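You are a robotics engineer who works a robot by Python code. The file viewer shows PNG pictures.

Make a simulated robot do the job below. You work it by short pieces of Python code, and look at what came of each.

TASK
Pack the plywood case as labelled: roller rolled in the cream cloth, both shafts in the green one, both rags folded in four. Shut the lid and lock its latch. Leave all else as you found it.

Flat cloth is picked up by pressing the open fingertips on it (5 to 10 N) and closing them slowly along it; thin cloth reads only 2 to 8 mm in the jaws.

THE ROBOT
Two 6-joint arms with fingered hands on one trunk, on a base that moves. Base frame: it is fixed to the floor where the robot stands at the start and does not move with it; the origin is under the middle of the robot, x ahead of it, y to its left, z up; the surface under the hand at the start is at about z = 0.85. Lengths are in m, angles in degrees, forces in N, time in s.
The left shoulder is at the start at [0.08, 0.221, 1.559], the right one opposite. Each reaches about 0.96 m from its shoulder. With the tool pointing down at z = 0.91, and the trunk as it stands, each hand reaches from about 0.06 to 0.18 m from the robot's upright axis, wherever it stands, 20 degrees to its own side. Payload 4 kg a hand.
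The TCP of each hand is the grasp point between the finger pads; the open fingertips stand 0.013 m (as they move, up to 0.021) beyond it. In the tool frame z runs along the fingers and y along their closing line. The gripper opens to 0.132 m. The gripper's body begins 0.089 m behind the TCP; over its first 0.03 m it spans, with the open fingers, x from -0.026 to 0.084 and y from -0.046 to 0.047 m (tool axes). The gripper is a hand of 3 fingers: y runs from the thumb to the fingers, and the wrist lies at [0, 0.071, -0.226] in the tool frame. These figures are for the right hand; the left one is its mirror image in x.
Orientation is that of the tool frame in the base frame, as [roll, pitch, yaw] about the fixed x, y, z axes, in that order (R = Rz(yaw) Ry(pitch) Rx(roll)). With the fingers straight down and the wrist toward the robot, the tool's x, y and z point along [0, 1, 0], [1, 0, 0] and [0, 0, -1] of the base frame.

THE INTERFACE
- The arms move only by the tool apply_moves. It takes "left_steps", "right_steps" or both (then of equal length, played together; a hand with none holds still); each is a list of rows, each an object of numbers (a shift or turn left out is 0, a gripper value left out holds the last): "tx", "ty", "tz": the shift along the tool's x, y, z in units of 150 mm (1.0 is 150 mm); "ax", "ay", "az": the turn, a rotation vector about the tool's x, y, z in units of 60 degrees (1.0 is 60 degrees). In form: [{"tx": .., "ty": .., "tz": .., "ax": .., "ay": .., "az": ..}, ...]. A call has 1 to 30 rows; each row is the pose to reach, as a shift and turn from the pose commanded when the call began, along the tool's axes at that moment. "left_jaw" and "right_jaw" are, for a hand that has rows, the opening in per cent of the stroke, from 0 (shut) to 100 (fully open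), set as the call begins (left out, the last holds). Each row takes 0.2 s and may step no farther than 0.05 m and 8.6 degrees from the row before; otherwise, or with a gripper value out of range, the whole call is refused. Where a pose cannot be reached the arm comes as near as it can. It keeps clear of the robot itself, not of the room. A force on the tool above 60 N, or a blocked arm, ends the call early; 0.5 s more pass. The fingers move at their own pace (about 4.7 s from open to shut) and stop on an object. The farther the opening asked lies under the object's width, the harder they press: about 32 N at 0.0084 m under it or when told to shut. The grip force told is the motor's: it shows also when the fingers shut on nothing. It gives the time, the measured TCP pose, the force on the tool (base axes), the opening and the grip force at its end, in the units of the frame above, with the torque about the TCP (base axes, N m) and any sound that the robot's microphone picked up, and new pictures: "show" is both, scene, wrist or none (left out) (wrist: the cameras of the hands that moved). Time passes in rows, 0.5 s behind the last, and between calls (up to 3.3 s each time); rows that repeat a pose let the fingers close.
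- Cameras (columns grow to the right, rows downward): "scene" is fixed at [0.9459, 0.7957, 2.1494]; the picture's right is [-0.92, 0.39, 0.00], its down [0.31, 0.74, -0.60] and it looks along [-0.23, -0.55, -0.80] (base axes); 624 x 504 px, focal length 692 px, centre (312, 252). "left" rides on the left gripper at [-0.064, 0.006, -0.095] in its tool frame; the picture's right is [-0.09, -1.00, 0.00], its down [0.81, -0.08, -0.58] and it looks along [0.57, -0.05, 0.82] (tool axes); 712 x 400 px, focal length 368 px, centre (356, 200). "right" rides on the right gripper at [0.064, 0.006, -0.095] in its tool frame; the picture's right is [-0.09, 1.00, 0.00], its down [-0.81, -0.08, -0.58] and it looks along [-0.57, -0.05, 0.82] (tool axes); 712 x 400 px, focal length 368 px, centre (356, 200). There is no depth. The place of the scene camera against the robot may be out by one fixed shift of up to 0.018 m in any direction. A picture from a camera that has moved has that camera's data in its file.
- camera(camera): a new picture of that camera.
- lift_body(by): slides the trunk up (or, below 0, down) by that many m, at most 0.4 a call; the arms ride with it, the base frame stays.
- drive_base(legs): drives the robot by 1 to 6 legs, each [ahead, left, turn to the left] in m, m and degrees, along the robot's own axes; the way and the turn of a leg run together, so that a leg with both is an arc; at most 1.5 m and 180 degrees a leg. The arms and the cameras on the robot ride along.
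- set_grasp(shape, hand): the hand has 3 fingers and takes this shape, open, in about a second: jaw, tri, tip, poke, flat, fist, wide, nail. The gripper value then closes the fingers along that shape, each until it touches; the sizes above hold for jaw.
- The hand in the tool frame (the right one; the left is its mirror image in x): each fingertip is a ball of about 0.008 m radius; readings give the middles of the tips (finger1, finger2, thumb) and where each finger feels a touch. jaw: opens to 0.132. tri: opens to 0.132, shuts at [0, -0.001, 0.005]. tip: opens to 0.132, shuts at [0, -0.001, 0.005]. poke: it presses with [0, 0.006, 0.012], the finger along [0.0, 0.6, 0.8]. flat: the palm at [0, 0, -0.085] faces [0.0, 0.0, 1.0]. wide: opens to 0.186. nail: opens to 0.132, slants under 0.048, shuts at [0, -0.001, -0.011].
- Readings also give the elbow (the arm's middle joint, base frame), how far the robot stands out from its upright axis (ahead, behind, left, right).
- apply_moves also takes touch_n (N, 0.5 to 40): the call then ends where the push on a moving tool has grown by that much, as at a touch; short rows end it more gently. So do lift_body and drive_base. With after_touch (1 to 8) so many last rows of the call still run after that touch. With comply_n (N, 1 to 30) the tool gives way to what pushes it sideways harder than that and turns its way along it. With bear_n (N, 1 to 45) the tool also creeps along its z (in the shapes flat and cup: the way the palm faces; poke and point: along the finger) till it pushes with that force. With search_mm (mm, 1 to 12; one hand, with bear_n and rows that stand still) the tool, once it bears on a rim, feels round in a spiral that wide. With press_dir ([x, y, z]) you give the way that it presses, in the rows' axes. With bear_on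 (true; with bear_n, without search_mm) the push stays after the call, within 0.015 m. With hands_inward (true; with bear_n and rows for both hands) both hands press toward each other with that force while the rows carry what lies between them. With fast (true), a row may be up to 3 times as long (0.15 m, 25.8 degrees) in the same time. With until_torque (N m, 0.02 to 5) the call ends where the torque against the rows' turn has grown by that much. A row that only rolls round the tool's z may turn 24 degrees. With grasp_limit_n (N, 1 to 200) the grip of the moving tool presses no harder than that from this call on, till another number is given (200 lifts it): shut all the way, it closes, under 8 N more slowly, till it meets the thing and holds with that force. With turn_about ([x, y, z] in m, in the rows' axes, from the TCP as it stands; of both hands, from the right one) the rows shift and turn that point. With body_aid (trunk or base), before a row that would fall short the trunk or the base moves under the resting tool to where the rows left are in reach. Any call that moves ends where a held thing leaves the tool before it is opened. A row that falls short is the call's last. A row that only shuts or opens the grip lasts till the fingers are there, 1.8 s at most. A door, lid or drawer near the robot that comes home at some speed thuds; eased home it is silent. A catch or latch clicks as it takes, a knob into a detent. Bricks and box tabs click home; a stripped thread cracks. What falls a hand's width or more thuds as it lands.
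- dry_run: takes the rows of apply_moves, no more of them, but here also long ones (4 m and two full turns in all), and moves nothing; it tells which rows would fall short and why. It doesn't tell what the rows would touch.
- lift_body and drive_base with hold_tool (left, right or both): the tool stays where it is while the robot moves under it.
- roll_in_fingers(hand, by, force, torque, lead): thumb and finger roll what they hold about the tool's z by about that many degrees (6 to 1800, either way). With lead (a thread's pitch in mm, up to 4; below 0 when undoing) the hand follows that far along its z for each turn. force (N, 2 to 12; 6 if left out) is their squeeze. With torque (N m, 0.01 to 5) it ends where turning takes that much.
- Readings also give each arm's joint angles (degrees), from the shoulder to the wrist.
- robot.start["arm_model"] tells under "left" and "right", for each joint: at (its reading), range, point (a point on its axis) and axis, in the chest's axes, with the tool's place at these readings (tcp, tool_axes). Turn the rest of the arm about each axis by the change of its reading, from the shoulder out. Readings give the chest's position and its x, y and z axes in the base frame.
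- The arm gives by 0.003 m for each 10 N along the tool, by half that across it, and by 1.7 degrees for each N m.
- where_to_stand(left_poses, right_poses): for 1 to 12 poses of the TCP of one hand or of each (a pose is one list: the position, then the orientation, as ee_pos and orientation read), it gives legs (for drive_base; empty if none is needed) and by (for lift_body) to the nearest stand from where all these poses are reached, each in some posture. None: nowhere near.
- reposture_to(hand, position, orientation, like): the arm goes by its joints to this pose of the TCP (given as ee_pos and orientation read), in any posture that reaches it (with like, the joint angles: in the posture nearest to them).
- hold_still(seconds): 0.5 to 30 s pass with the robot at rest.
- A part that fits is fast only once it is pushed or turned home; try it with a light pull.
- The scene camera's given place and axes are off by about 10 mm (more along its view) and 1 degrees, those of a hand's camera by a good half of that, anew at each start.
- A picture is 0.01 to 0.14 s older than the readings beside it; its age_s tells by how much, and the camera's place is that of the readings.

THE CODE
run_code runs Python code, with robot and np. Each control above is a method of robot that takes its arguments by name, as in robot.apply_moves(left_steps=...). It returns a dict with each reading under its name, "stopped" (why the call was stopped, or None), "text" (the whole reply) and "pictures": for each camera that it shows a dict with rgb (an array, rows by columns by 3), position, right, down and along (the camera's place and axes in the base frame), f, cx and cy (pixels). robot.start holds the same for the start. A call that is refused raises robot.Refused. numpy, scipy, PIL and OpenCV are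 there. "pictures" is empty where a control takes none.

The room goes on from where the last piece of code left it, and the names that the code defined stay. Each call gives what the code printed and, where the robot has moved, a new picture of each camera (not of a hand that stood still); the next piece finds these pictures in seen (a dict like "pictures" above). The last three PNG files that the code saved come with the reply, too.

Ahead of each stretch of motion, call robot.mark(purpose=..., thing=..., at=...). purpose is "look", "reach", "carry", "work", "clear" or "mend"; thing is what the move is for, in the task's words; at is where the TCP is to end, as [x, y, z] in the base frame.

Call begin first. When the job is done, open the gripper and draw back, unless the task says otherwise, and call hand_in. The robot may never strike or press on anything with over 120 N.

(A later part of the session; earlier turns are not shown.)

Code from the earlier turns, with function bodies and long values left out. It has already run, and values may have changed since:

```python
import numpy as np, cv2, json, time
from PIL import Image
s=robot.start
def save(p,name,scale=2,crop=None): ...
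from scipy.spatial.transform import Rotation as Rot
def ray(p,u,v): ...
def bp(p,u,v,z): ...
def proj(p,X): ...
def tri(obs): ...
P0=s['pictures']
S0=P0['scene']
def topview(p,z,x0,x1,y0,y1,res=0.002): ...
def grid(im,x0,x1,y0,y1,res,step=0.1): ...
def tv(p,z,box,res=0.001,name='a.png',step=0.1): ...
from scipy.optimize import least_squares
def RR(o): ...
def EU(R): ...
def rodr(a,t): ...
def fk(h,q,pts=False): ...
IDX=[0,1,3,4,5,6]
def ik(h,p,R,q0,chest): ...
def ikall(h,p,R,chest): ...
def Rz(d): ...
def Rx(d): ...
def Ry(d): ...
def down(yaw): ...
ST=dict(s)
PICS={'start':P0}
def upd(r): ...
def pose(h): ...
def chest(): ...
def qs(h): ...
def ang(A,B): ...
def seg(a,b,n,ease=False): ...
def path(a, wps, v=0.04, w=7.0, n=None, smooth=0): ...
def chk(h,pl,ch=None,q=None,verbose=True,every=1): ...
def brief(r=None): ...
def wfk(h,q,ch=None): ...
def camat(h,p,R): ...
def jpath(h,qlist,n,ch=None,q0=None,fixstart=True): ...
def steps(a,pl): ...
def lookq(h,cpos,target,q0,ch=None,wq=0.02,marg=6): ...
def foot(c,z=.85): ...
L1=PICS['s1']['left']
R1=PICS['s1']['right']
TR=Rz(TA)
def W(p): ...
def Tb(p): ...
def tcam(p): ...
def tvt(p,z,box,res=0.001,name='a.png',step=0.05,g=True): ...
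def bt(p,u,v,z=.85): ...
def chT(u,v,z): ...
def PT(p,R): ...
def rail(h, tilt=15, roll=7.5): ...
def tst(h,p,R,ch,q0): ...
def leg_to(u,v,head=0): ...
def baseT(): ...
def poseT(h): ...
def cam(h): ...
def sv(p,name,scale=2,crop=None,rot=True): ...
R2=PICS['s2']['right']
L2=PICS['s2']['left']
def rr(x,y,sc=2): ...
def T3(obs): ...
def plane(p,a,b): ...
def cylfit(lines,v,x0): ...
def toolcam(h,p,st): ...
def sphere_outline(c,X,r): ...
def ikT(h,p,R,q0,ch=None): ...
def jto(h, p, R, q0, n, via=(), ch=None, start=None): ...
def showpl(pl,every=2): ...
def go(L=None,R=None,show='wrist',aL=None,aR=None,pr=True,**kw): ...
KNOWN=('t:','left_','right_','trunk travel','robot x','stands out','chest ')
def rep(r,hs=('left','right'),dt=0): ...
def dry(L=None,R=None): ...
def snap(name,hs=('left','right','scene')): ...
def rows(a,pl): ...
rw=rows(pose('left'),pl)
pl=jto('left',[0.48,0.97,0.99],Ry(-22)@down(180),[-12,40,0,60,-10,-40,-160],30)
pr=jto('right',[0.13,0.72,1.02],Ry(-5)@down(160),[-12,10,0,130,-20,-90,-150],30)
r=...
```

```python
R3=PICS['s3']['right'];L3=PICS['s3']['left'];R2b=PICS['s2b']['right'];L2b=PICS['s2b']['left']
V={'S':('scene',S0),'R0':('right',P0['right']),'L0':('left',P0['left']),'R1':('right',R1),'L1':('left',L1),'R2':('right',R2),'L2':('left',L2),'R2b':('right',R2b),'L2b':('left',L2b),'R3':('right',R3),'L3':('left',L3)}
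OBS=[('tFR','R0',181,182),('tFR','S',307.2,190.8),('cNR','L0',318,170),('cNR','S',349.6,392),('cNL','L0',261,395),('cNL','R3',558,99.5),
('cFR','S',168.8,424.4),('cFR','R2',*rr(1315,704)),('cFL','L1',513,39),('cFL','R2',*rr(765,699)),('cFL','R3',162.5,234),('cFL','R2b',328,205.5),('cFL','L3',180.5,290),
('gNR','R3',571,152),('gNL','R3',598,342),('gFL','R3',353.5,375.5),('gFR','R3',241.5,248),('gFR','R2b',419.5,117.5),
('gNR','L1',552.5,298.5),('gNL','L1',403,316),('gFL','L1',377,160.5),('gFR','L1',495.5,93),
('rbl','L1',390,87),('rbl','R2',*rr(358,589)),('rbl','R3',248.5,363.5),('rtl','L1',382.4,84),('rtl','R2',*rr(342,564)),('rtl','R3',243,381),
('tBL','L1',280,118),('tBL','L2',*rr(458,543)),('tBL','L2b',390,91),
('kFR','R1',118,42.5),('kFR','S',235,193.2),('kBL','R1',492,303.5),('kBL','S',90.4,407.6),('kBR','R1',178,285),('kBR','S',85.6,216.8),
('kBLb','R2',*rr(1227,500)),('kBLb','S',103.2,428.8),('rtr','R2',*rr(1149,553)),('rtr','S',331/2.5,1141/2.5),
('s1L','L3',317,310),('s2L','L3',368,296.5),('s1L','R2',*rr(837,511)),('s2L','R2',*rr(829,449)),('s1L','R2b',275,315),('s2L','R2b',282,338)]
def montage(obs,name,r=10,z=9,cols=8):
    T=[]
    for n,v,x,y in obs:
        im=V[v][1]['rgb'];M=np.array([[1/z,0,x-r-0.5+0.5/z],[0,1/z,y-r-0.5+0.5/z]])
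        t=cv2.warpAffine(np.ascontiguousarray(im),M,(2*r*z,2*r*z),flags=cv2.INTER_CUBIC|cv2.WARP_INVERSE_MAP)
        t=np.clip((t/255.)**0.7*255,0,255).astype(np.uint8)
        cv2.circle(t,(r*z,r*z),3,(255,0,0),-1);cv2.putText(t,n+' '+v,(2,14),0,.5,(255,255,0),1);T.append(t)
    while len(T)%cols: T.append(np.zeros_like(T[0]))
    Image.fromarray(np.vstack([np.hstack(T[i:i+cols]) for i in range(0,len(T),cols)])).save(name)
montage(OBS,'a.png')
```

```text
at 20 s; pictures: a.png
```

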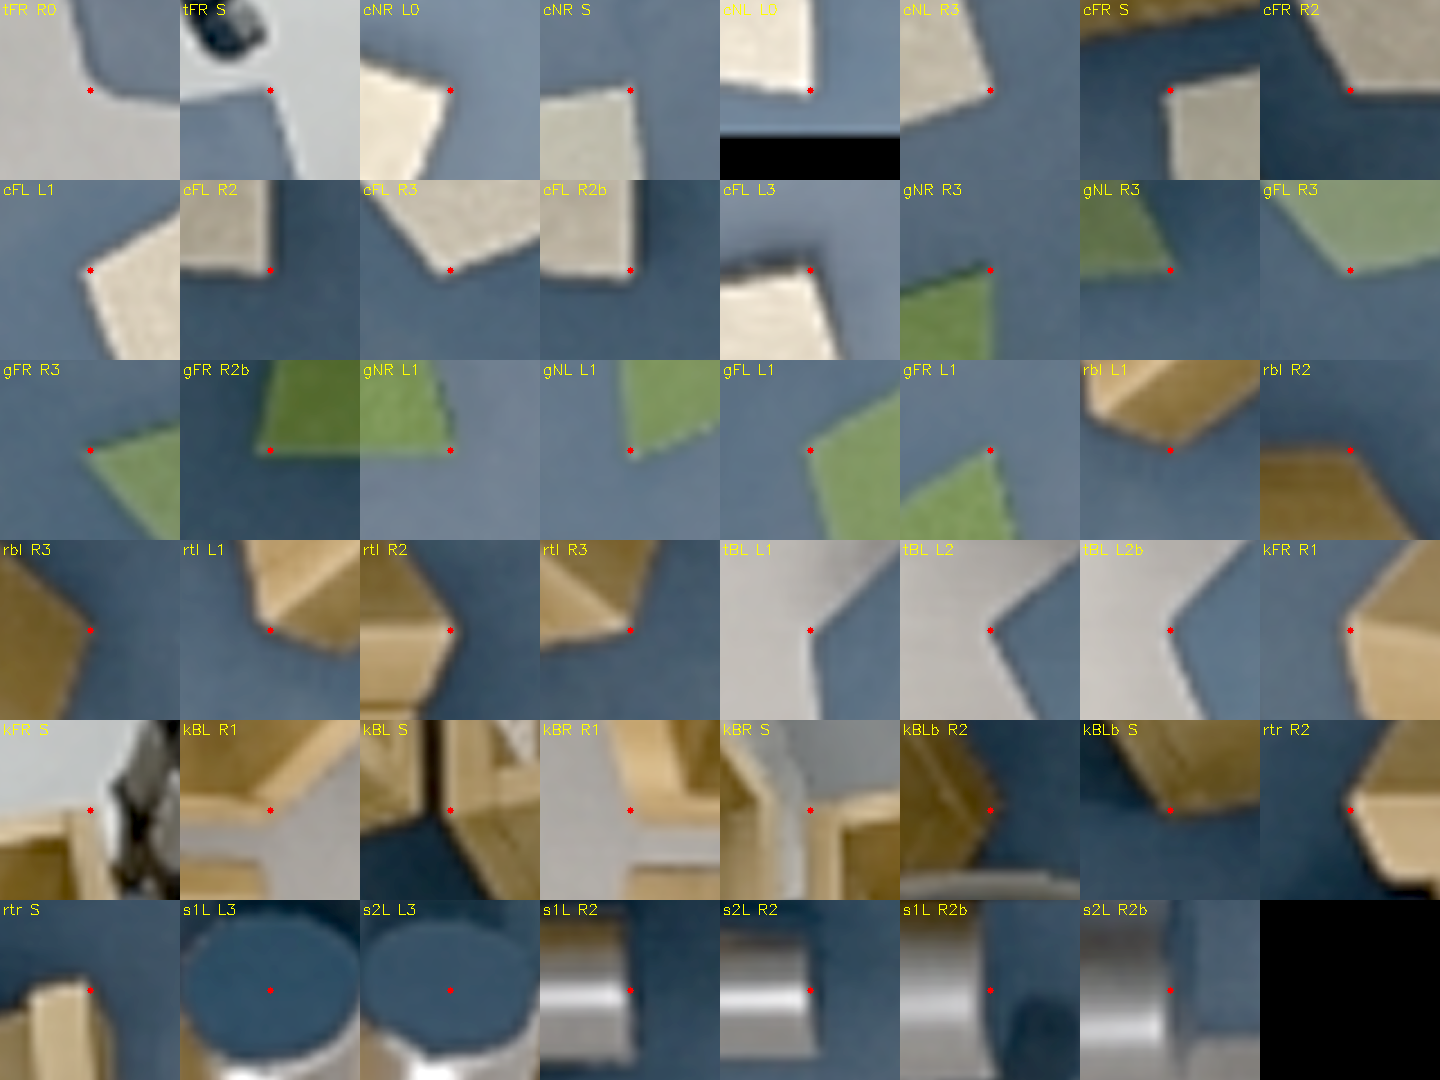

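```python
CAL={k:np.zeros(6) for k in('left','right','scene')}
def fix(p,h,c=None):
    c=CAL[h] if c is None else c
    A=np.array([p['right'],p['down'],p['along']]).T
    A2=A@Rot.from_rotvec(np.radians(c[3:6])).as_matrix();q=dict(p)
    q['position']=np.array(p['position'])+A@c[:3]*0.001;q['right'],q['down'],q['along']=A2.T;return q
TIPO=[('left',toolcam('left',P0['left'],s),s['left_fingertips'],[(115.5,134),(135,202),(598,205)]),('right',toolcam('right',P0['right'],s),s['right_fingertips'],[(639,97),(612.5,176.5),(107.5,183)])]
FLAT={'cNR':.002,'cNL':.002,'cFR':.002,'cFL':.002,'gNR':.002,'gNL':.002,'gFL':.002,'gFR':.002,'tFR':-.001,'tBL':-.001,'rbl':0,'kBLb':0}
def BA(obs,ztab=None,tipw=1/3.):
    names=sorted({o[0] for o in obs});X0=[]
    for n in names:
        o=[(V[v][1],x,y) for m,v,x,y in obs if m==n]
        X0.append(bp(*o[0],.85) if n in FLAT else tri(o)[0])
    H=['left','right','scene']
    def f(x):
        C={h:x[6*i:6*i+6] for i,h in enumerate(H)};zt=x[18];X=dict(zip(names,x[19:].reshape(-1,3)))
        cams={k:fix(p,h,C[h]) for k,(h,p) in V.items()};r=[]
        for n,v,a,b in obs: r+=list((proj(cams[v],X[n])-[a,b])/0.9)
        for n in names:
            if n in FLAT: r.append((X[n][2]-zt-FLAT[n])/0.001)
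        for h,c,T,U in TIPO: r+=list(((proj(fix(c,h,C[h]),np.array(T))-U)*tipw).ravel())
        for h in H: r+=list(C[h]/([7,7,7,.7,.7,.7] if h!='scene' else [12,12,15,1,1,1]))
        r.append((zt-(ztab or .85))/(0.0005 if ztab else 0.01));return np.array(r)
    r=least_squares(f,np.r_[np.zeros(18),.85,np.ravel(X0)],loss='soft_l1',x_scale='jac')
    for i,h in enumerate(H): CAL[h]=r.x[6*i:6*i+6];print(h,np.round(CAL[h],2))
    e=r.fun[:2*len(obs)].reshape(-1,2)*.9;print('ztab',r.x[18],'rms',np.sqrt((e**2).mean()),[(o[0],o[1],np.round(k,1).tolist()) for o,k in zip(obs,e) if abs(k).max()>1.5])
    for h,c,T,U in TIPO: print(h,np.round(proj(fix(c,h),np.array(T))-U,1).tolist())
    X={n:Tb(p) for n,p in zip(names,r.x[19:].reshape(-1,3))}
    return X
OBS=[o for o in OBS if not(o[0] in('s1L','s2L') and o[1]=='R2b')]+[('s1L','R2b',274,315),('s2L','R2b',281.5,339)]
X=BA(OBS)
for n in X: print(n,X[n])
```

```text
left [-3.81 -2.65  2.   -0.18  0.01  0.31]
right [ 1.05  3.65 14.66 -0.35 -0.58  0.21]
scene [10.37  6.87  5.07  0.37  0.23 -0.35]
ztab 0.8503000182144975 rms 0.5184687766383343 [('s1L', 'R2b', [1.0, -2.3])]
left [[1.8, -1.5], [1.1, -2.4], [-3.8, 2.7]]
right [[-1.7, 0.0], [1.4, -0.4], [-4.1, 4.9]]
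cFL [0.4024 0.8033 0.8518]
cFR [0.3995 0.54   0.8523]
cNL [0.0381 0.8111 0.8528]
cNR [0.0361 0.5497 0.8526]
gFL [0.3393 1.111  0.8522]
gFR [0.338  0.8503 0.852 ]
gNL [0.0386 1.1198 0.8524]
gNR [0.0354 0.8572 0.8522]
kBL [0.5239 0.5228 0.9492]
kBLb [0.526  0.5206 0.8504]
kBR [0.5235 0.0532 0.9481]
kFR [0.1866 0.0538 0.9481]
rbl [0.4693 1.0419 0.8504]
rtl [0.4689 1.0413 0.875 ]
rtr [0.4679 0.5997 0.8798]
s1L [0.5078 0.7578 0.8701]
s2L [0.5587 0.7577 0.8694]
tBL [0.6183 1.4528 0.8493]
tFR [ 0.0039 -0.0064  0.8492]
at 20 s; pictures: none, as the robot has not moved
```

```python
C={k:fix(p,h) for k,(h,p) in V.items()}
def cam(h): 
    p=robot.camera(camera=h)['pictures'][h];q=fix(p,h);q['raw']=p;return q
x,e=cylfit([(C['R2'],rr(340,419),rr(610,414)),(C['R2'],rr(335,513),rr(605,510)),(C['L3'],(333,1),(325,197)),(C['L3'],(454,1),(410,210)),(C['L1'],(260+475/5,240/5),(260+722/5,2/5)),(C['L1'],(260+555/5,357/5),(260+890/5,82/5))],0.97,[.55,.89,.03]);print('roller',x,e)
RU,RZ,RRAD=x
def circ(u,v,z,r): t=np.linspace(0,2*np.pi,80);return W(np.stack([u+r*np.cos(t),v+0*t,z+r*np.sin(t)],1))
def over(p,curves,name,sc=2,crop=None,rot=False):
    im=cv2.resize(np.ascontiguousarray(p['rgb']),None,fx=sc,fy=sc,interpolation=cv2.INTER_CUBIC)
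    for c in curves: cv2.polylines(im,[np.round(proj(p,c)*sc*8).astype(np.int32)],False,(255,0,0),1,cv2.LINE_AA,3)
    if crop: im=im[crop[1]*sc:crop[3]*sc,crop[0]*sc:crop[2]*sc]
    if rot: im=im[::-1,::-1]
    Image.fromarray(np.ascontiguousarray(im)).save(name)
cv=[circ(RU,v,RZ,RRAD) for v in(0.885,1.06)]+[circ(u,v,.87,.009) for u in(.5078,.5587) for v in(.758,.568)]
over(C['R2'],cv,'a.png',3,(110,90,570,210),True);over(C['L3'],cv,'b.png',3,(240,0,500,400))
for z in(.87,): print(bt(C['R2'],*rr(1175,505),z),bt(C['R2'],*rr(1140,443),z))
print('rail top',bt(C['L3'],286,140,.876),bt(C['L3'],265,140,.876),'block',bt(C['L3'],320,140,.876),bt(C['L3'],320,172,.876))
```

```text
roller [0.5332 0.8891 0.0287] [-0.0007  0.0011  0.0003  0.001  -0.0003 -0.0014]
[0.5076 0.5659 0.87  ] [0.5568 0.5662 0.87  ]
rail top [0.4815 0.9343 0.876 ] [0.4692 0.9355 0.876 ] block [0.5025 0.9321 0.876 ] [0.5034 0.9091 0.876 ]
at 20 s; pictures: a.png, b.png
```

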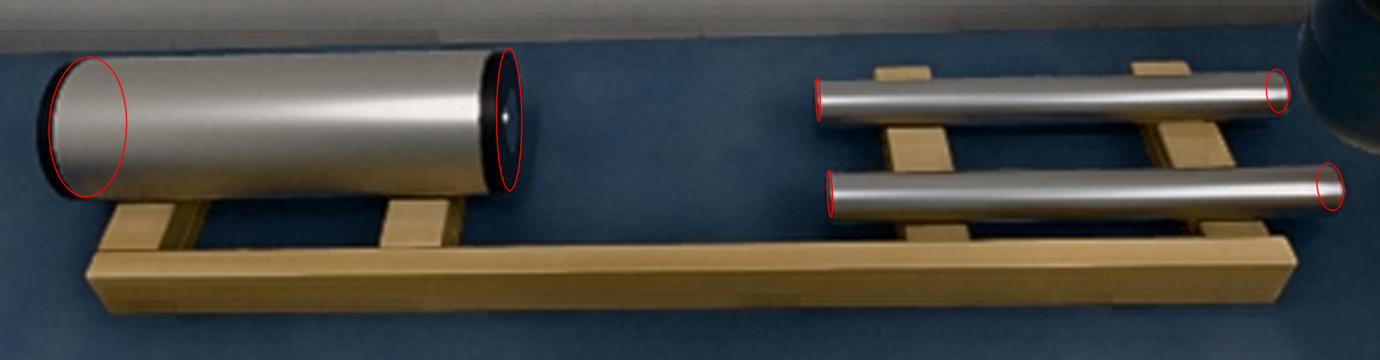

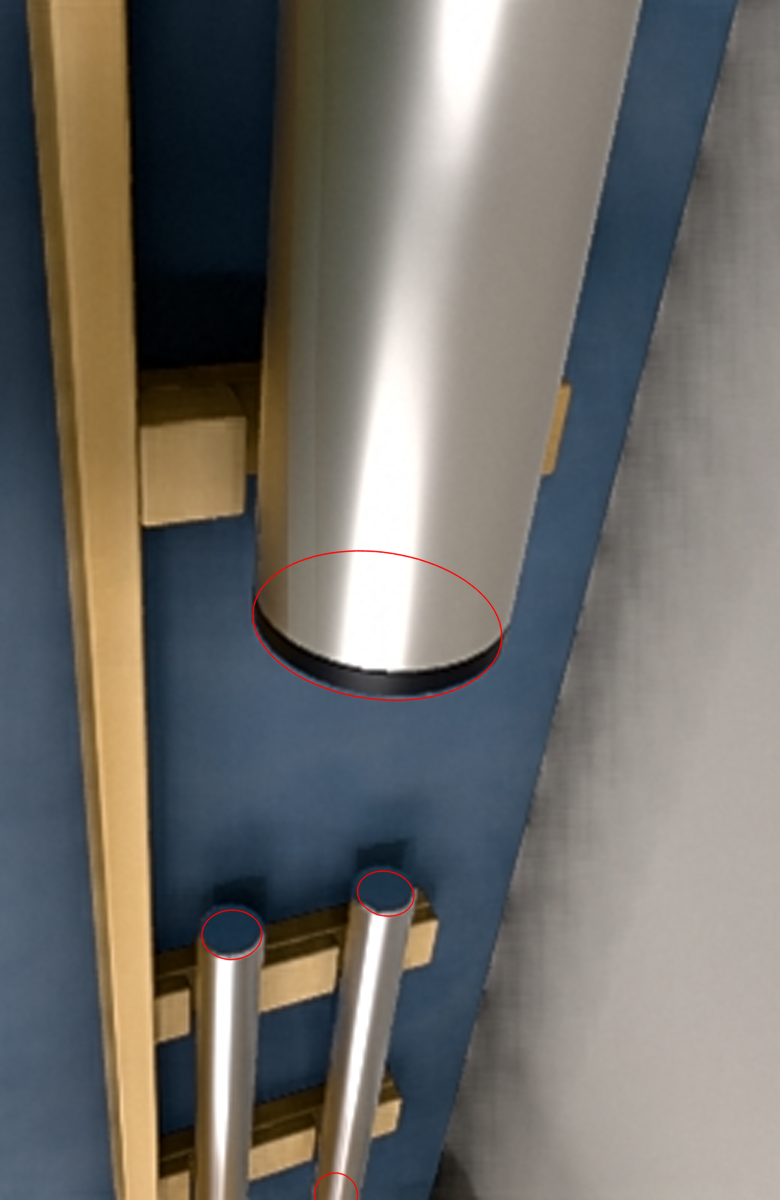

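```python
def pT(h,wps,**k): return path(pose(h),[PT(p,R) for p,R in wps],**k)
Rg=Ry(-13)@down(180);G=np.array([0.533,0.975,0.889])-0.002*Rg[:,2]
pl=pT('left',[(G-0.055*Rg[:,2],Rg)],v=0.015,w=3)
pl+=path(pl[-1],[PT(G-0.012*Rg[:,2],Rg)],v=0.012)
pl+=path(pl[-1],[PT(G,Rg)],v=0.006)
chk('left',pl)
if dry(pl):
    robot.mark(purpose='reach',thing='roller',at=W(G).tolist())
    r=go(pl,left_jaw=53)
    print(ST['left_fingertips'],ST['chest position'])
```

```text
left n 10 bad [(9, np.float64(2.1))] qend [ -13.   63.   12.  -26.  -25. -148.] min [ -15.   42.   12.  -26.  -51. -161.] max [ -13.   63.   66.  -16.  -25. -148.]
t 22.4 stopped None wall 3
  > left joints allow a turn about the tool's z of: [10.0, 0.0]
  left [0.5343 0.9748 0.8901] z [ 0.228  0.005 -0.974] y [-0.974  0.001 -0.228] F [-2.3 -0.7 -3.3] w 0.0688 g 0.0 q [ -13.   61.   18.  -24.  -28. -151.]
[[-0.013, 0.0419, 0.0059], [0.0119, 0.0422, 0.0053], [-0.0002, -0.0434, 0.0039]] [0.3329, 0.6887, 1.349]
at 22 s; pictures: scene, left
```

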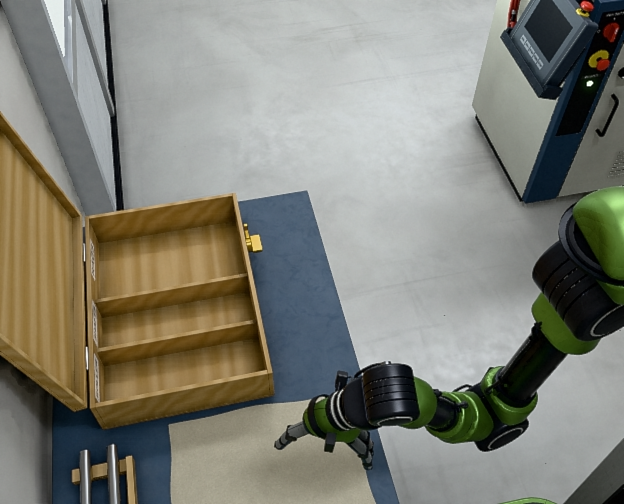

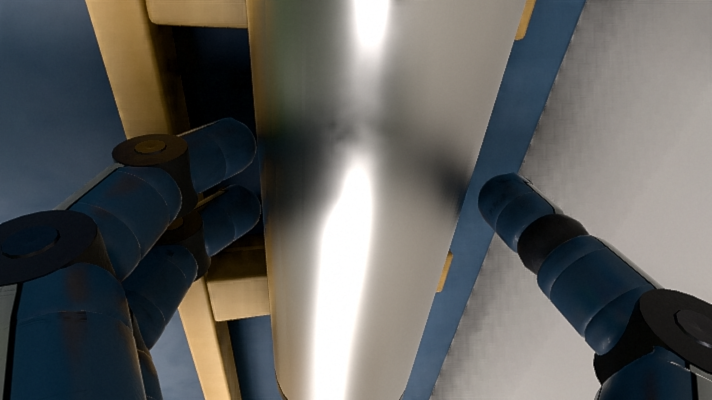

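```python
p,R=poseT('left')
g=p+[-0.002,0,0]
robot.mark(purpose='reach',thing='roller',at=W(g).tolist())
r=go([PT(g,R)]*4,left_jaw=34);print(r['text'])
```

```text
t 23.9 stopped None wall 2
  > left_mean force: [-1.89, -0.66, -2.81]
  > left_touch: [[-0.0115, 0.0302, 0.0029], [0.0109, 0.0296, 0.0026], [-0.0006, -0.0276, 0.003]]
  > right_mean force: [2.07, 3.36, -1.99]
  > left joints allow a turn about the tool's z of: [10.0, -10.0]
  left [0.532  0.9752 0.8893] z [ 0.227  0.007 -0.974] y [-0.974  0.002 -0.227] F [-1.7 -0.8 -2.8] w 0.0521 g 28.0 q [ -13.   58.   23.  -22.  -31. -153.]
t: 23.9
left_ee_pos: [1.1854, 0.5986, 0.8893]
left_orientation: [-166.9, 0.4, -100.2]
left_ft_force: [-1.8, -0.5, -2.8]
left_mean force: [-1.89, -0.66, -2.81]
left_moment: [0.06, -0.53, 0.18]
left_gripper_width: 0.0521
left_finger_force: 28.0
left_shape: jaw
left_fingertips: [[-0.0118, 0.0349, 0.0039], [0.0117, 0.0347, 0.0046], [0.0003, -0.0317, 0.0031]]
left_touch: [[-0.0115, 0.0302, 0.0029], [0.0109, 0.0296, 0.0026], [-0.0006, -0.0276, 0.003]]
left_joint angles: [-13.0, 58.4, 0.0, 22.9, -22.2, -30.7, -152.6]
left_elbow: [0.76, 0.754, 1.185]
right_ee_pos: [0.7453, 0.4177, 1.0189]
right_orientation: [-175.4, 1.8, -120.0]
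right_ft_force: [1.9, 3.4, -1.8]
right_mean force: [2.07, 3.36, -1.99]
right_moment: [-0.67, 0.19, -0.2]
right_gripper_width: 0.1318
right_finger_force: 0.1
right_shape: jaw
right_fingertips: [[0.0116, 0.0726, 0.0052], [-0.0119, 0.0736, 0.0049], [-0.0003, -0.0744, 0.0034]]
right_joint angles: [-10.8, 5.0, 0.0, 140.6, -19.9, -103.4, -161.5]
right_elbow: [0.436, 0.458, 0.979]
left joints allow a turn about the tool's z of: [10.0, -10.0]
trunk travel left (down, up): [-0.601, 0.239]
robot x, y, heading: [0.3278, 0.6953, -11.0]
stands out: [0.92, 0.29, 0.31, 0.3]
chest position: [0.3334, 0.6886, 1.349]
chest axes: [[0.9819, -0.1894, -0.0034], [0.1894, 0.9819, 0.0003], [0.0033, -0.001, 1.0]]
at 24 s; pictures: scene, left
```

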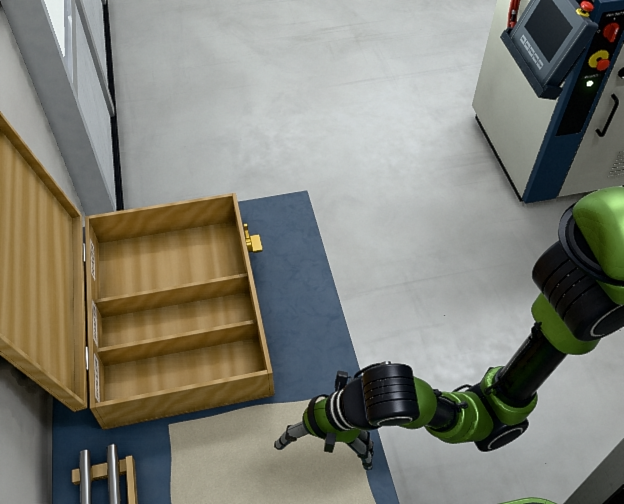

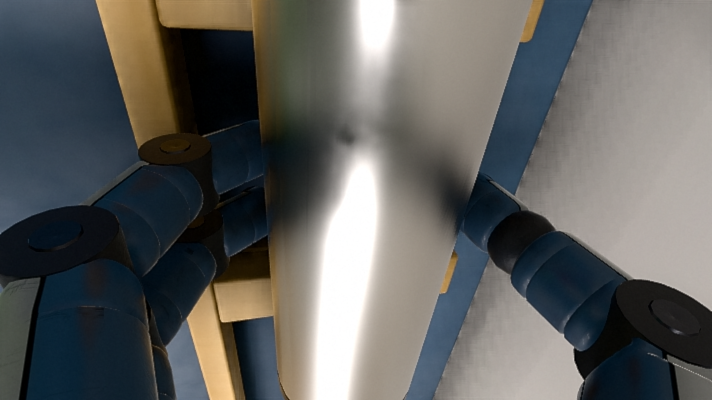

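```python
p,R=poseT('left')
pl=pT('left',[(p+[0,0,0.012],R)],v=0.006)
pl+=path(pl[-1],[PT(p+[0,0,0.04],R)],v=0.014)
pl+=path(pl[-1],[PT(p+[-0.04,-0.005,0.075],R),PT([0.23,0.925,0.955],down(180))],v=0.028,smooth=2)
chk('left',pl)
if dry(pl):
    robot.mark(purpose='carry',thing='roller',at=W([0.2,0.675,0.882]).tolist())
    r=go(pl);print(ST['left_fingertips'],ST['left_moment'])
```

```text
left n 16 bad [] qend [ -26.   19.  108.  -17.  -90. -158.] min [ -26.   19.   13.  -26.  -90. -163.] max [ -13.   64.  108.  -15.  -26. -149.]
t 27.7 stopped None wall 5
  > left_touch: [[-0.0126, 0.0305, 0.0042], [0.0103, 0.0305, 0.0022], [0.0009, -0.0272, 0.0025]]
  > left joints allow a turn about the tool's z of: [10.0, -60.0]
  left [0.2282 0.9262 0.9565] z [ 0.007 -0.003 -1.   ] y [-1.    -0.002 -0.007] F [-1.7 -1.3 -6.5] w 0.0521 g 27.7 q [ -27.   18.  109.  -17.  -90. -158.]
[[-0.0118, 0.0349, 0.0039], [0.0117, 0.0347, 0.0046], [0.0003, -0.0317, 0.0031]] [0.19, -0.47, 0.15]
at 28 s; pictures: scene, left
```

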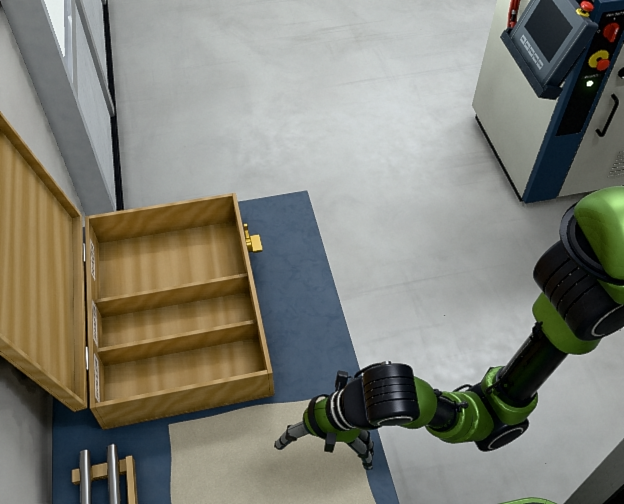

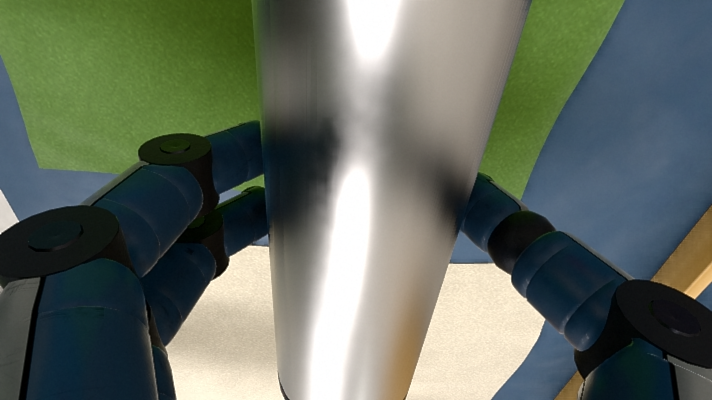

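```python
robot.mark(purpose='carry',thing='roller',at=W([0.22,0.675,0.882]).tolist())
r=upd(robot.drive_base(legs=[leg_to(-0.335,0.675)]));rep(r);print(baseT())
Rd=down(180)
pl=pT('left',[([0.221,0.675,0.893],Rd)],v=0.018)
if dry(pl):
    r=go(pl)
    p=snap('s4');over(p['right'],[circ(.2225,v,.892,.029) for v in(.585,.765)],'a.png')
```

```text
t 30.0 stopped None wall 0
  > left_touch: [[-0.0122, 0.0298, 0.0042], [0.011, 0.0302, 0.0034], [-0.0008, -0.0266, 0.0032]]
  left [0.2234 0.69   0.9563] z [ 0.005 -0.002 -1.   ] y [-1.    -0.019 -0.005] F [-2.2 -1.6 -6.5] w 0.0521 g 27.8 q [ -27.   18.  109.  -17.  -90. -158.]
  right [0.1292 0.4813 1.0185] z [ 0.087  0.005 -0.996] y [-0.943  0.324 -0.08 ] F [ 1.3  3.7 -2.4] w 0.1318 g 0.0 q [ -11.    5.  140.  -20. -103. -162.]
[-0.3291  0.6724  0.1   ]
t 31.3 stopped None wall 2
  > left_touch: [[-0.0117, 0.0297, 0.0039], [0.0118, 0.03, 0.0027], [0.0001, -0.0267, 0.0027]]
  > left joints allow a turn about the tool's z of: [10.0, -70.0]
  left [0.221  0.6765 0.8931] z [ 0.002 -0.002 -1.   ] y [-1.    -0.    -0.002] F [-1.9 -1.4 -6. ] w 0.0521 g 27.8 q [ -28.   15.  103.  -18.  -81. -155.]
at 31 s; pictures: scene, right, left, a.png
```

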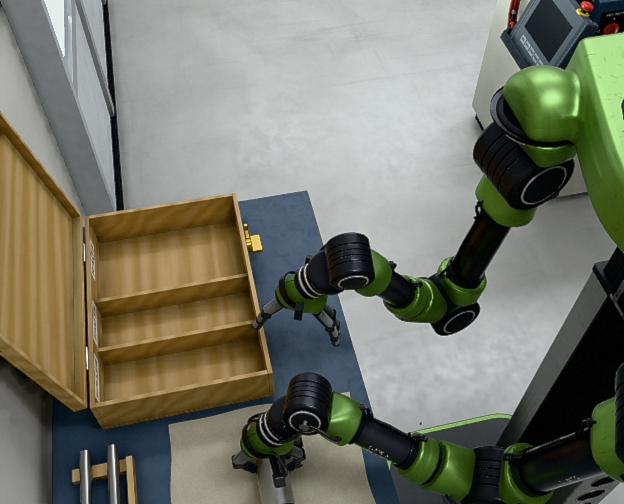

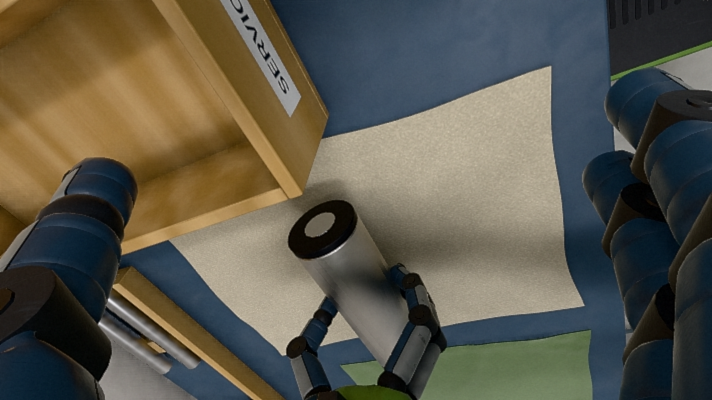

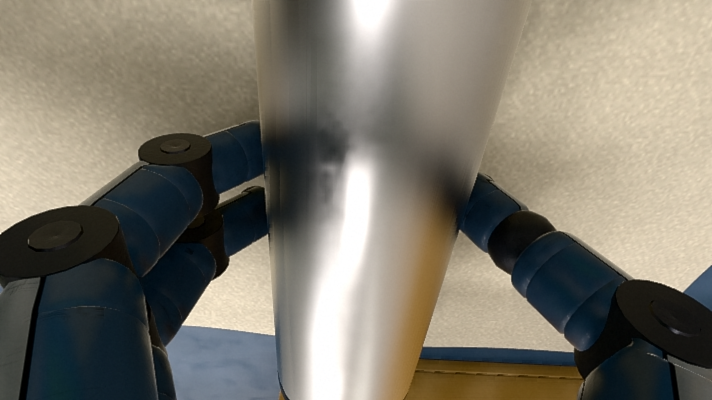

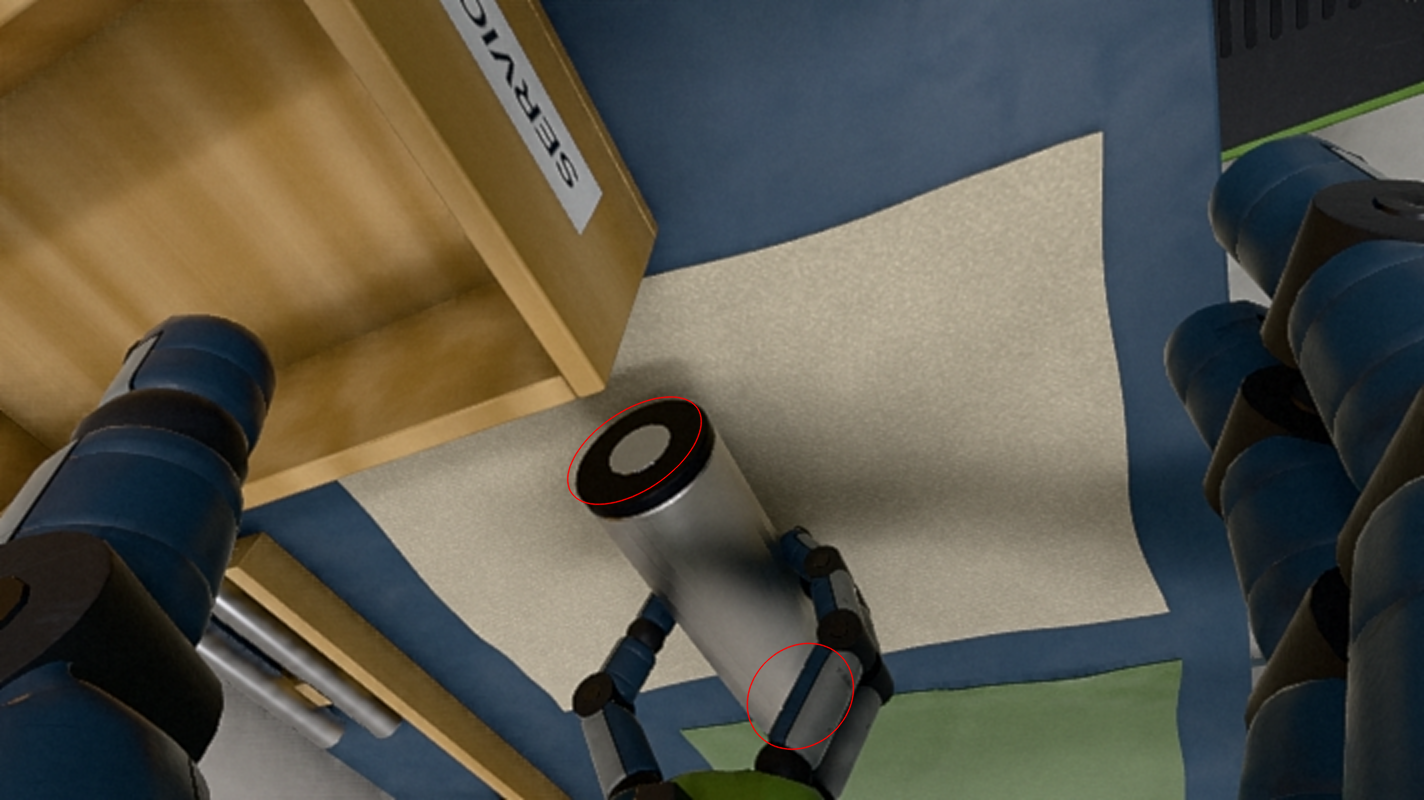

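```python
pl=pT('left',[([0.221,0.6755,0.877],Rd)],v=0.002)
r=go(pl,touch_n=3.5,show=None)
```

```text
t 33.9 stopped stopped in row 9 (left hand): the force on the tool changed by as much as was asked; the commanded pose now lies on the row's line, as far along as the tool got wall 5
  > left_touch: [[-0.0119, 0.0311, 0.0029], [0.0111, 0.0293, 0.0028], [-0.0001, -0.027, 0.0015]]
  > left joints allow a turn about the tool's z of: [10.0, -70.0]
  > stopped in row 9 (left hand): the force on the tool changed by as much as was asked; the commanded pose now lies on the row's line, as far along as the tool got
  left [0.2208 0.6751 0.8789] z [ 0.002 -0.002 -1.   ] y [-1.    -0.    -0.002] F [-0.2  0.6 -3.3] w 0.0518 g 28.4 q [ -28.   14.  101.  -18.  -79. -154.]
at 34 s; pictures: scene, left
```

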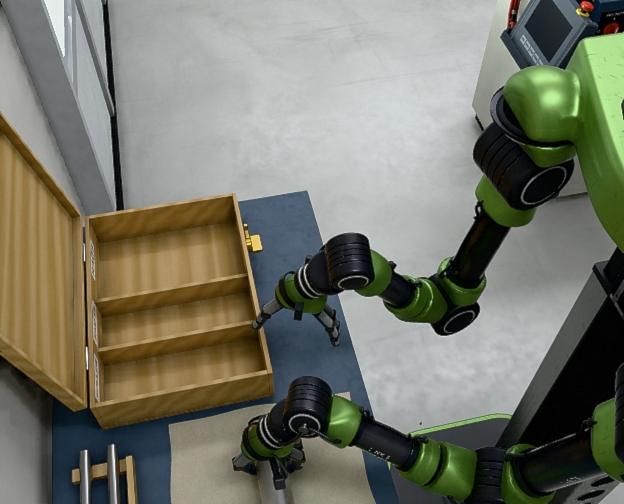

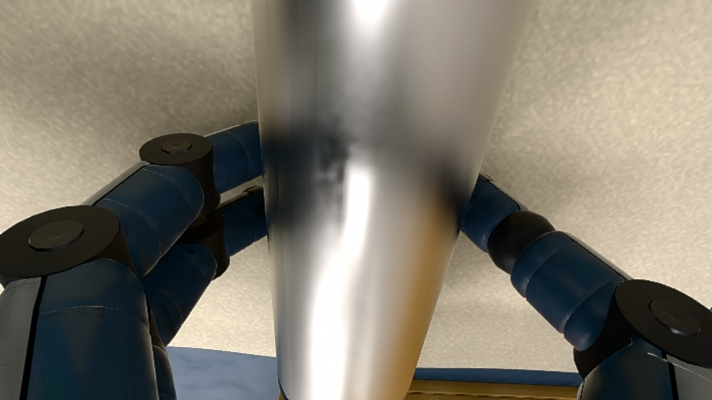

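```python
p4=PICS['s4']['right']
im=topview(tcam(p4),.852,0,0.12,0.5,0.85,0.0005).astype(int);m=(im[...,0]>im[...,2]+5)
for v in(.57,.6,.675,.755,.79):
    col=m[:,int((0.85-v)/.0005)];print(v,0.12-np.nonzero(col)[0].max()*.0005)
p,R=poseT('left')
pl=[PT(p,R)]*4+pT('left',[(p+[0,0,0.055],R)],n=4)
pr=pT('right',[([0.085,0.55,0.975],down(172))],n=8)
robot.mark(purpose='clear',thing='roller',at=W(p+[0,0,.055]).tolist())
if dry(pl,pr): r=go(pl,pr,left_jaw=52,right_jaw=23)
```

```text
0.57 0.0004999999999999866
0.6 0.00399999999999999
0.675 0.000999999999999987
0.755 0.007999999999999993
0.79 0.041499999999999995
t 36.1 stopped None wall 7
  > left joints allow a turn about the tool's z of: [10.0, -60.0]
  > right joints allow a turn about the tool's z of: [30.0, -10.0]
  left [0.2204 0.6747 0.9341] z [ 0.003 -0.002 -1.   ] y [-1.    -0.    -0.003] F [-0.2 -0.  -0.2] w 0.0685 g 0.1 q [ -28.   17.  106.  -18.  -87. -157.]
  right [0.0842 0.5501 0.9748] z [ 0.003 -0.006 -1.   ] y [-0.99   0.139 -0.003] F [ 1.7  3.5 -1.9] w 0.0304 g 0.1 q [ -23.   -2.  139.  -20. -101. -159.]
at 36 s; pictures: scene, right, left
```

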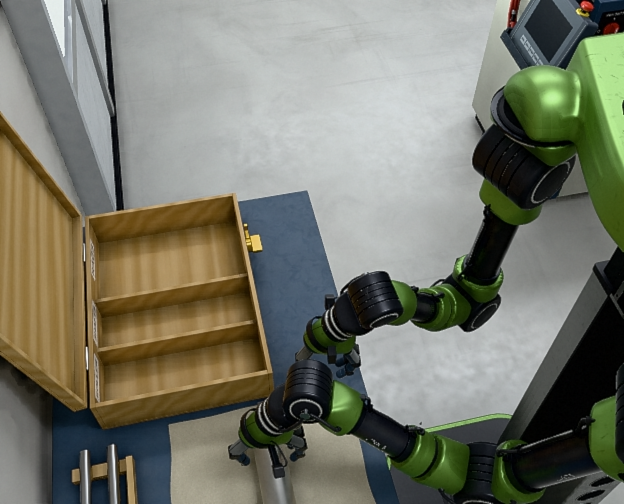

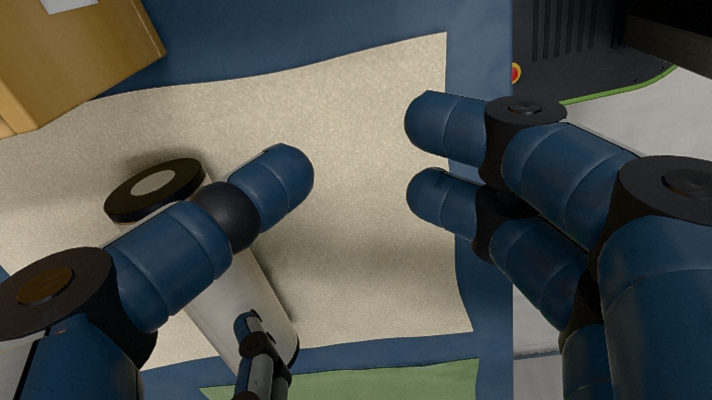

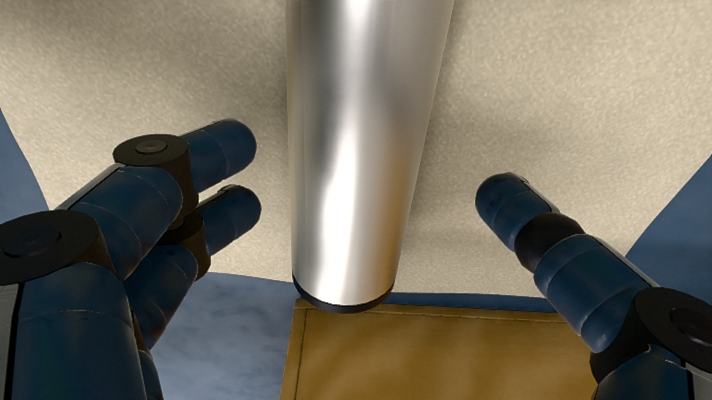

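```python
p=snap('s5')
tvt(p4,.852,(0,0.42,0.5,0.86),0.0005,'a.png',0.05)
for v in(.57,.6,.675,.755,.79):
    col=m[:,int((0.85-v)/.0005)];print(v,0.12-np.argmin(col)*.0005)
# finger joints of the right hand, seen by its own camera (caps at x=+0.021 for finger1, +0.009 thumb)
def onx(c,u,v,x):
    d=ray(c,u,v);o=c['position'];return o+d*(x-o[0])/d[0]
c=toolcam('right',p['right'],ST)
print('w=.030 f1 distal',onx(c,524,106,.0215),'mid',onx(c,690,181,.0255),'thumb mid',onx(c,44,285,.0105))
c=toolcam('left',p['left'],ST)
print('w=.068 f1 distal',onx(c,151,147,-.0225),'mid',onx(c,27,240,-.0255),'thumb mid',onx(c,683,320,-.0105))
c=toolcam('left',C['L0'],s)
print('w=.132 f1 distal',onx(c,70.5,148,-.0225),'mid',onx(c,8,246,-.0255),'thumb mid',onx(c,690,325,-.0105))
```

```text
0.57 0.03899999999999999
0.6 0.042499999999999996
0.675 0.044
0.755 0.0465
0.79 0.040999999999999995
w=.030 f1 distal [ 0.0215  0.0372 -0.0127] mid [ 0.0255  0.0433 -0.0485] thumb mid [ 0.0105 -0.052  -0.0438]
w=.068 f1 distal [-0.0225  0.0527 -0.0175] mid [-0.0255  0.054  -0.0525] thumb mid [-0.0105 -0.0585 -0.0482]
w=.132 f1 distal [-0.0225  0.0661 -0.0231] mid [-0.0255  0.0535 -0.0555] thumb mid [-0.0105 -0.0581 -0.0501]
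at 36 s; pictures: a.png
```

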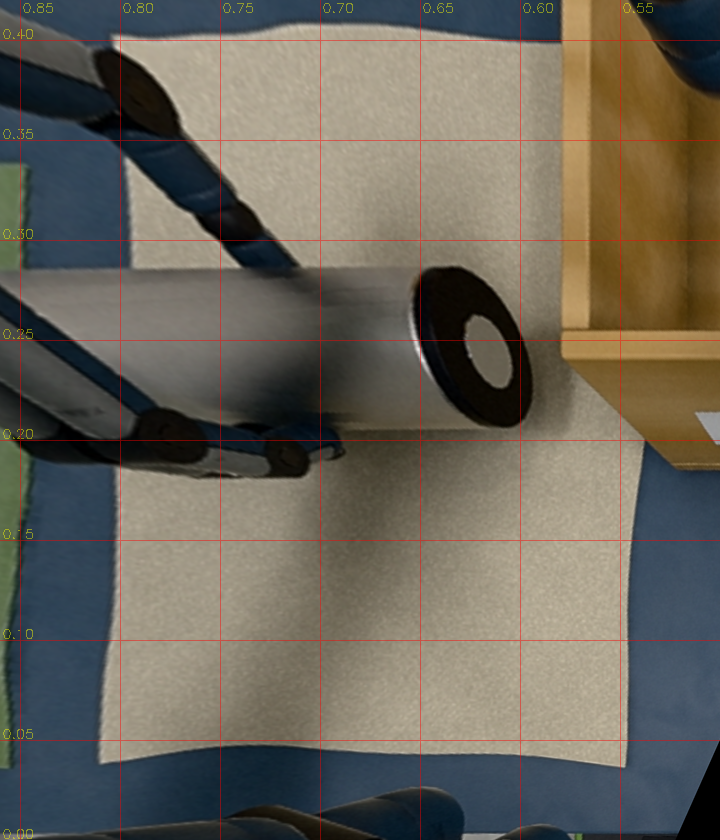

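```python
pl=pT('left',[([0.15,0.735,0.935],Rd),([0.0765,0.757,0.90],Rd)],n=7,smooth=1)
pl+=path(pl[-1],[PT([0.0765,0.757,0.869],Rd)],n=3)
pr=pT('right',[([0.0725,0.598,0.90],Rd)],n=7)
pr+=path(pr[-1],[PT([0.0725,0.598,0.869],Rd)],n=3)
robot.mark(purpose='reach',thing='cream cloth',at=W([0.0765,0.757,0.863]).tolist())
if dry(pl,pr):
    r=go(pl,pr,left_jaw=23,right_jaw=23,show=None)
    r=go([pose('left')]*2,[pose('right')]*2,bear_n=7)
    print(ST['left_fingertips'],ST['right_fingertips'])
```

```text
t 38.6 stopped None wall 3
  > left joints allow a turn about the tool's z of: [10.0, -60.0]
  > right joints allow a turn about the tool's z of: [60.0, -10.0]
  left [0.0768 0.7581 0.87  ] z [-0.007 -0.    -1.   ] y [-1.    -0.     0.007] F [ 0.  -0.1 -0.1] w 0.0304 g 0.1 q [ -27.  -10.  128.  -17.  -81. -156.]
  right [0.0724 0.5988 0.8696] z [-0.004  0.005 -1.   ] y [-1.    -0.004  0.003] F [ 2.1  3.6 -1.6] w 0.0313 g 0.0 q [ -30.  -10.  127.  -19.  -82. -153.]
t 39.4 stopped None wall 4
  > left_mean force: [0.09, -0.13, 0.37]
  > right_mean force: [2.62, 3.37, -0.76]
  > left joints allow a turn about the tool's z of: [10.0, -60.0]
  > right joints allow a turn about the tool's z of: [60.0, -10.0]
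  left [0.0766 0.7577 0.8655] z [-0.005 -0.    -1.   ] y [-1.    -0.     0.005] F [-0.4  0.   2.5] w 0.0304 g 0.1 q [ -27.  -11.  127.  -17.  -80. -156.]
  right [0.0728 0.5991 0.8647] z [-0.002  0.005 -1.   ] y [-1.    -0.003  0.002] F [2.  3.3 1.5] w 0.0313 g 0.0 q [ -30.  -10.  127.  -19.  -81. -152.]
[[-0.0108, 0.0228, 0.0053], [0.0121, 0.0226, 0.0059], [0.0001, -0.0239, 0.0045]] [[0.0117, 0.023, 0.0058], [-0.0118, 0.0229, 0.0049], [-0.0001, -0.0242, 0.0031]]
at 39 s; pictures: scene, right, left
```

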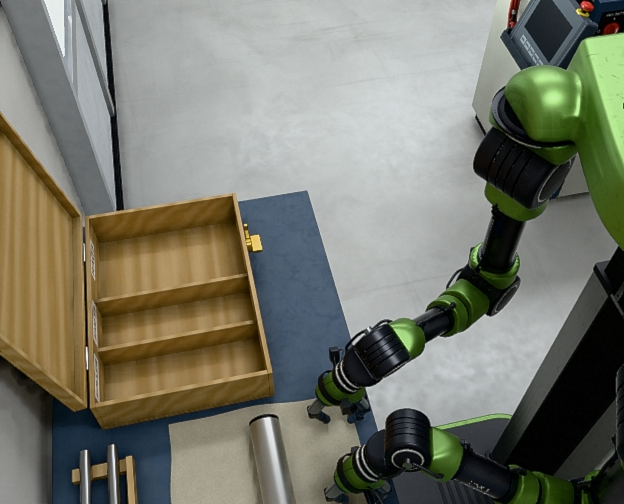

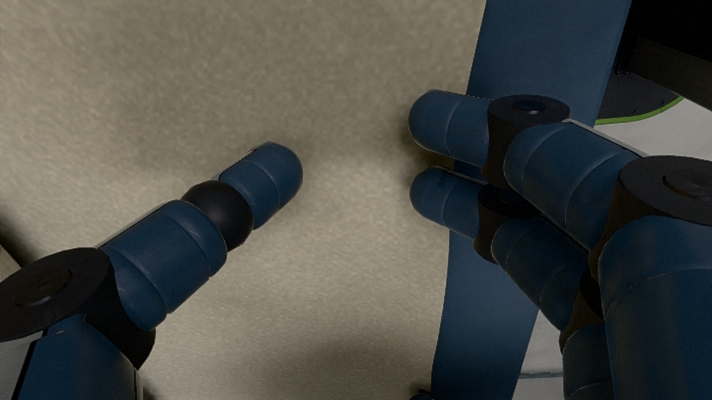

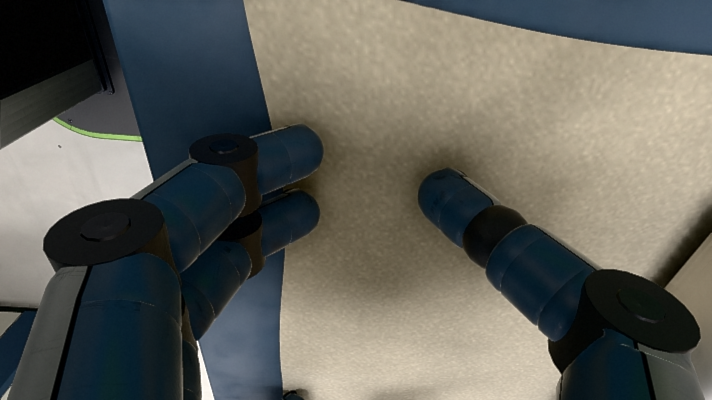

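```python
robot.mark(purpose='work',thing='cream cloth',at=W([0.09,0.757,0.863]).tolist())
r=go([pose('left')]*3,[pose('right')]*3,bear_n=7,show=None)
def shift(h,d,n,hold=0,pre=0):
    p,R=poseT(h);pl=[PT(p,R)]*pre+pT(h,[(p+np.array(d),R)],n=n);return pl+[pl[-1]]*hold
r=go(shift('left',[0.013,0,0],5,3),shift('right',[0.013,0,0],5,3),bear_n=7,left_jaw=0,right_jaw=0)
print(ST['left_fingertips'],ST['right_fingertips'])
```

```text
t 40.2 stopped None wall 3
  > left_mean force: [-0.03, -0.13, 4.77]
  > right_mean force: [2.71, 3.58, 5.05]
  > left joints allow a turn about the tool's z of: [10.0, -60.0]
  > right joints allow a turn about the tool's z of: [60.0, -10.0]
  left [0.0766 0.7577 0.8652] z [-0.002 -0.    -1.   ] y [-1.    -0.     0.002] F [ 0.1 -0.2  7.7] w 0.0313 g 0.0 q [ -27.  -11.  127.  -17.  -80. -156.]
  right [0.0727 0.5989 0.8647] z [-0.     0.007 -1.   ] y [-1.    -0.003  0.   ] F [2.2 4.2 6.5] w 0.0307 g 0.1 q [ -30.  -10.  127.  -19.  -81. -152.]
t 42.4 stopped None wall 11
  > left_mean force: [-0.13, -0.78, 7.46]
  > right_mean force: [2.39, 3.9, 7.38]
  > left joints allow a turn about the tool's z of: [10.0, -60.0]
  > right joints allow a turn about the tool's z of: [60.0, -10.0]
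  left [0.0892 0.7572 0.8656] z [-0.002 -0.002 -1.   ] y [-1.     0.     0.002] F [-0.3 -2.7  5.8] w 0.0 g 32.2 q [ -26.   -9.  125.  -17.  -80. -156.]
  right [0.0857 0.5996 0.8645] z [ 0.003  0.007 -1.   ] y [-1.    -0.003 -0.003] F [1.8 6.3 6.3] w 0.0 g 31.8 q [ -29.   -9.  125.  -18.  -80. -154.]
[[-0.0119, 0.0038, 0.005], [0.0123, 0.0036, 0.0052], [-0.0002, -0.0087, 0.0041]] [[0.0126, 0.0027, 0.005], [-0.0124, 0.0033, 0.0052], [0.0005, -0.0089, 0.0037]]
at 42 s; pictures: scene, right, left
```

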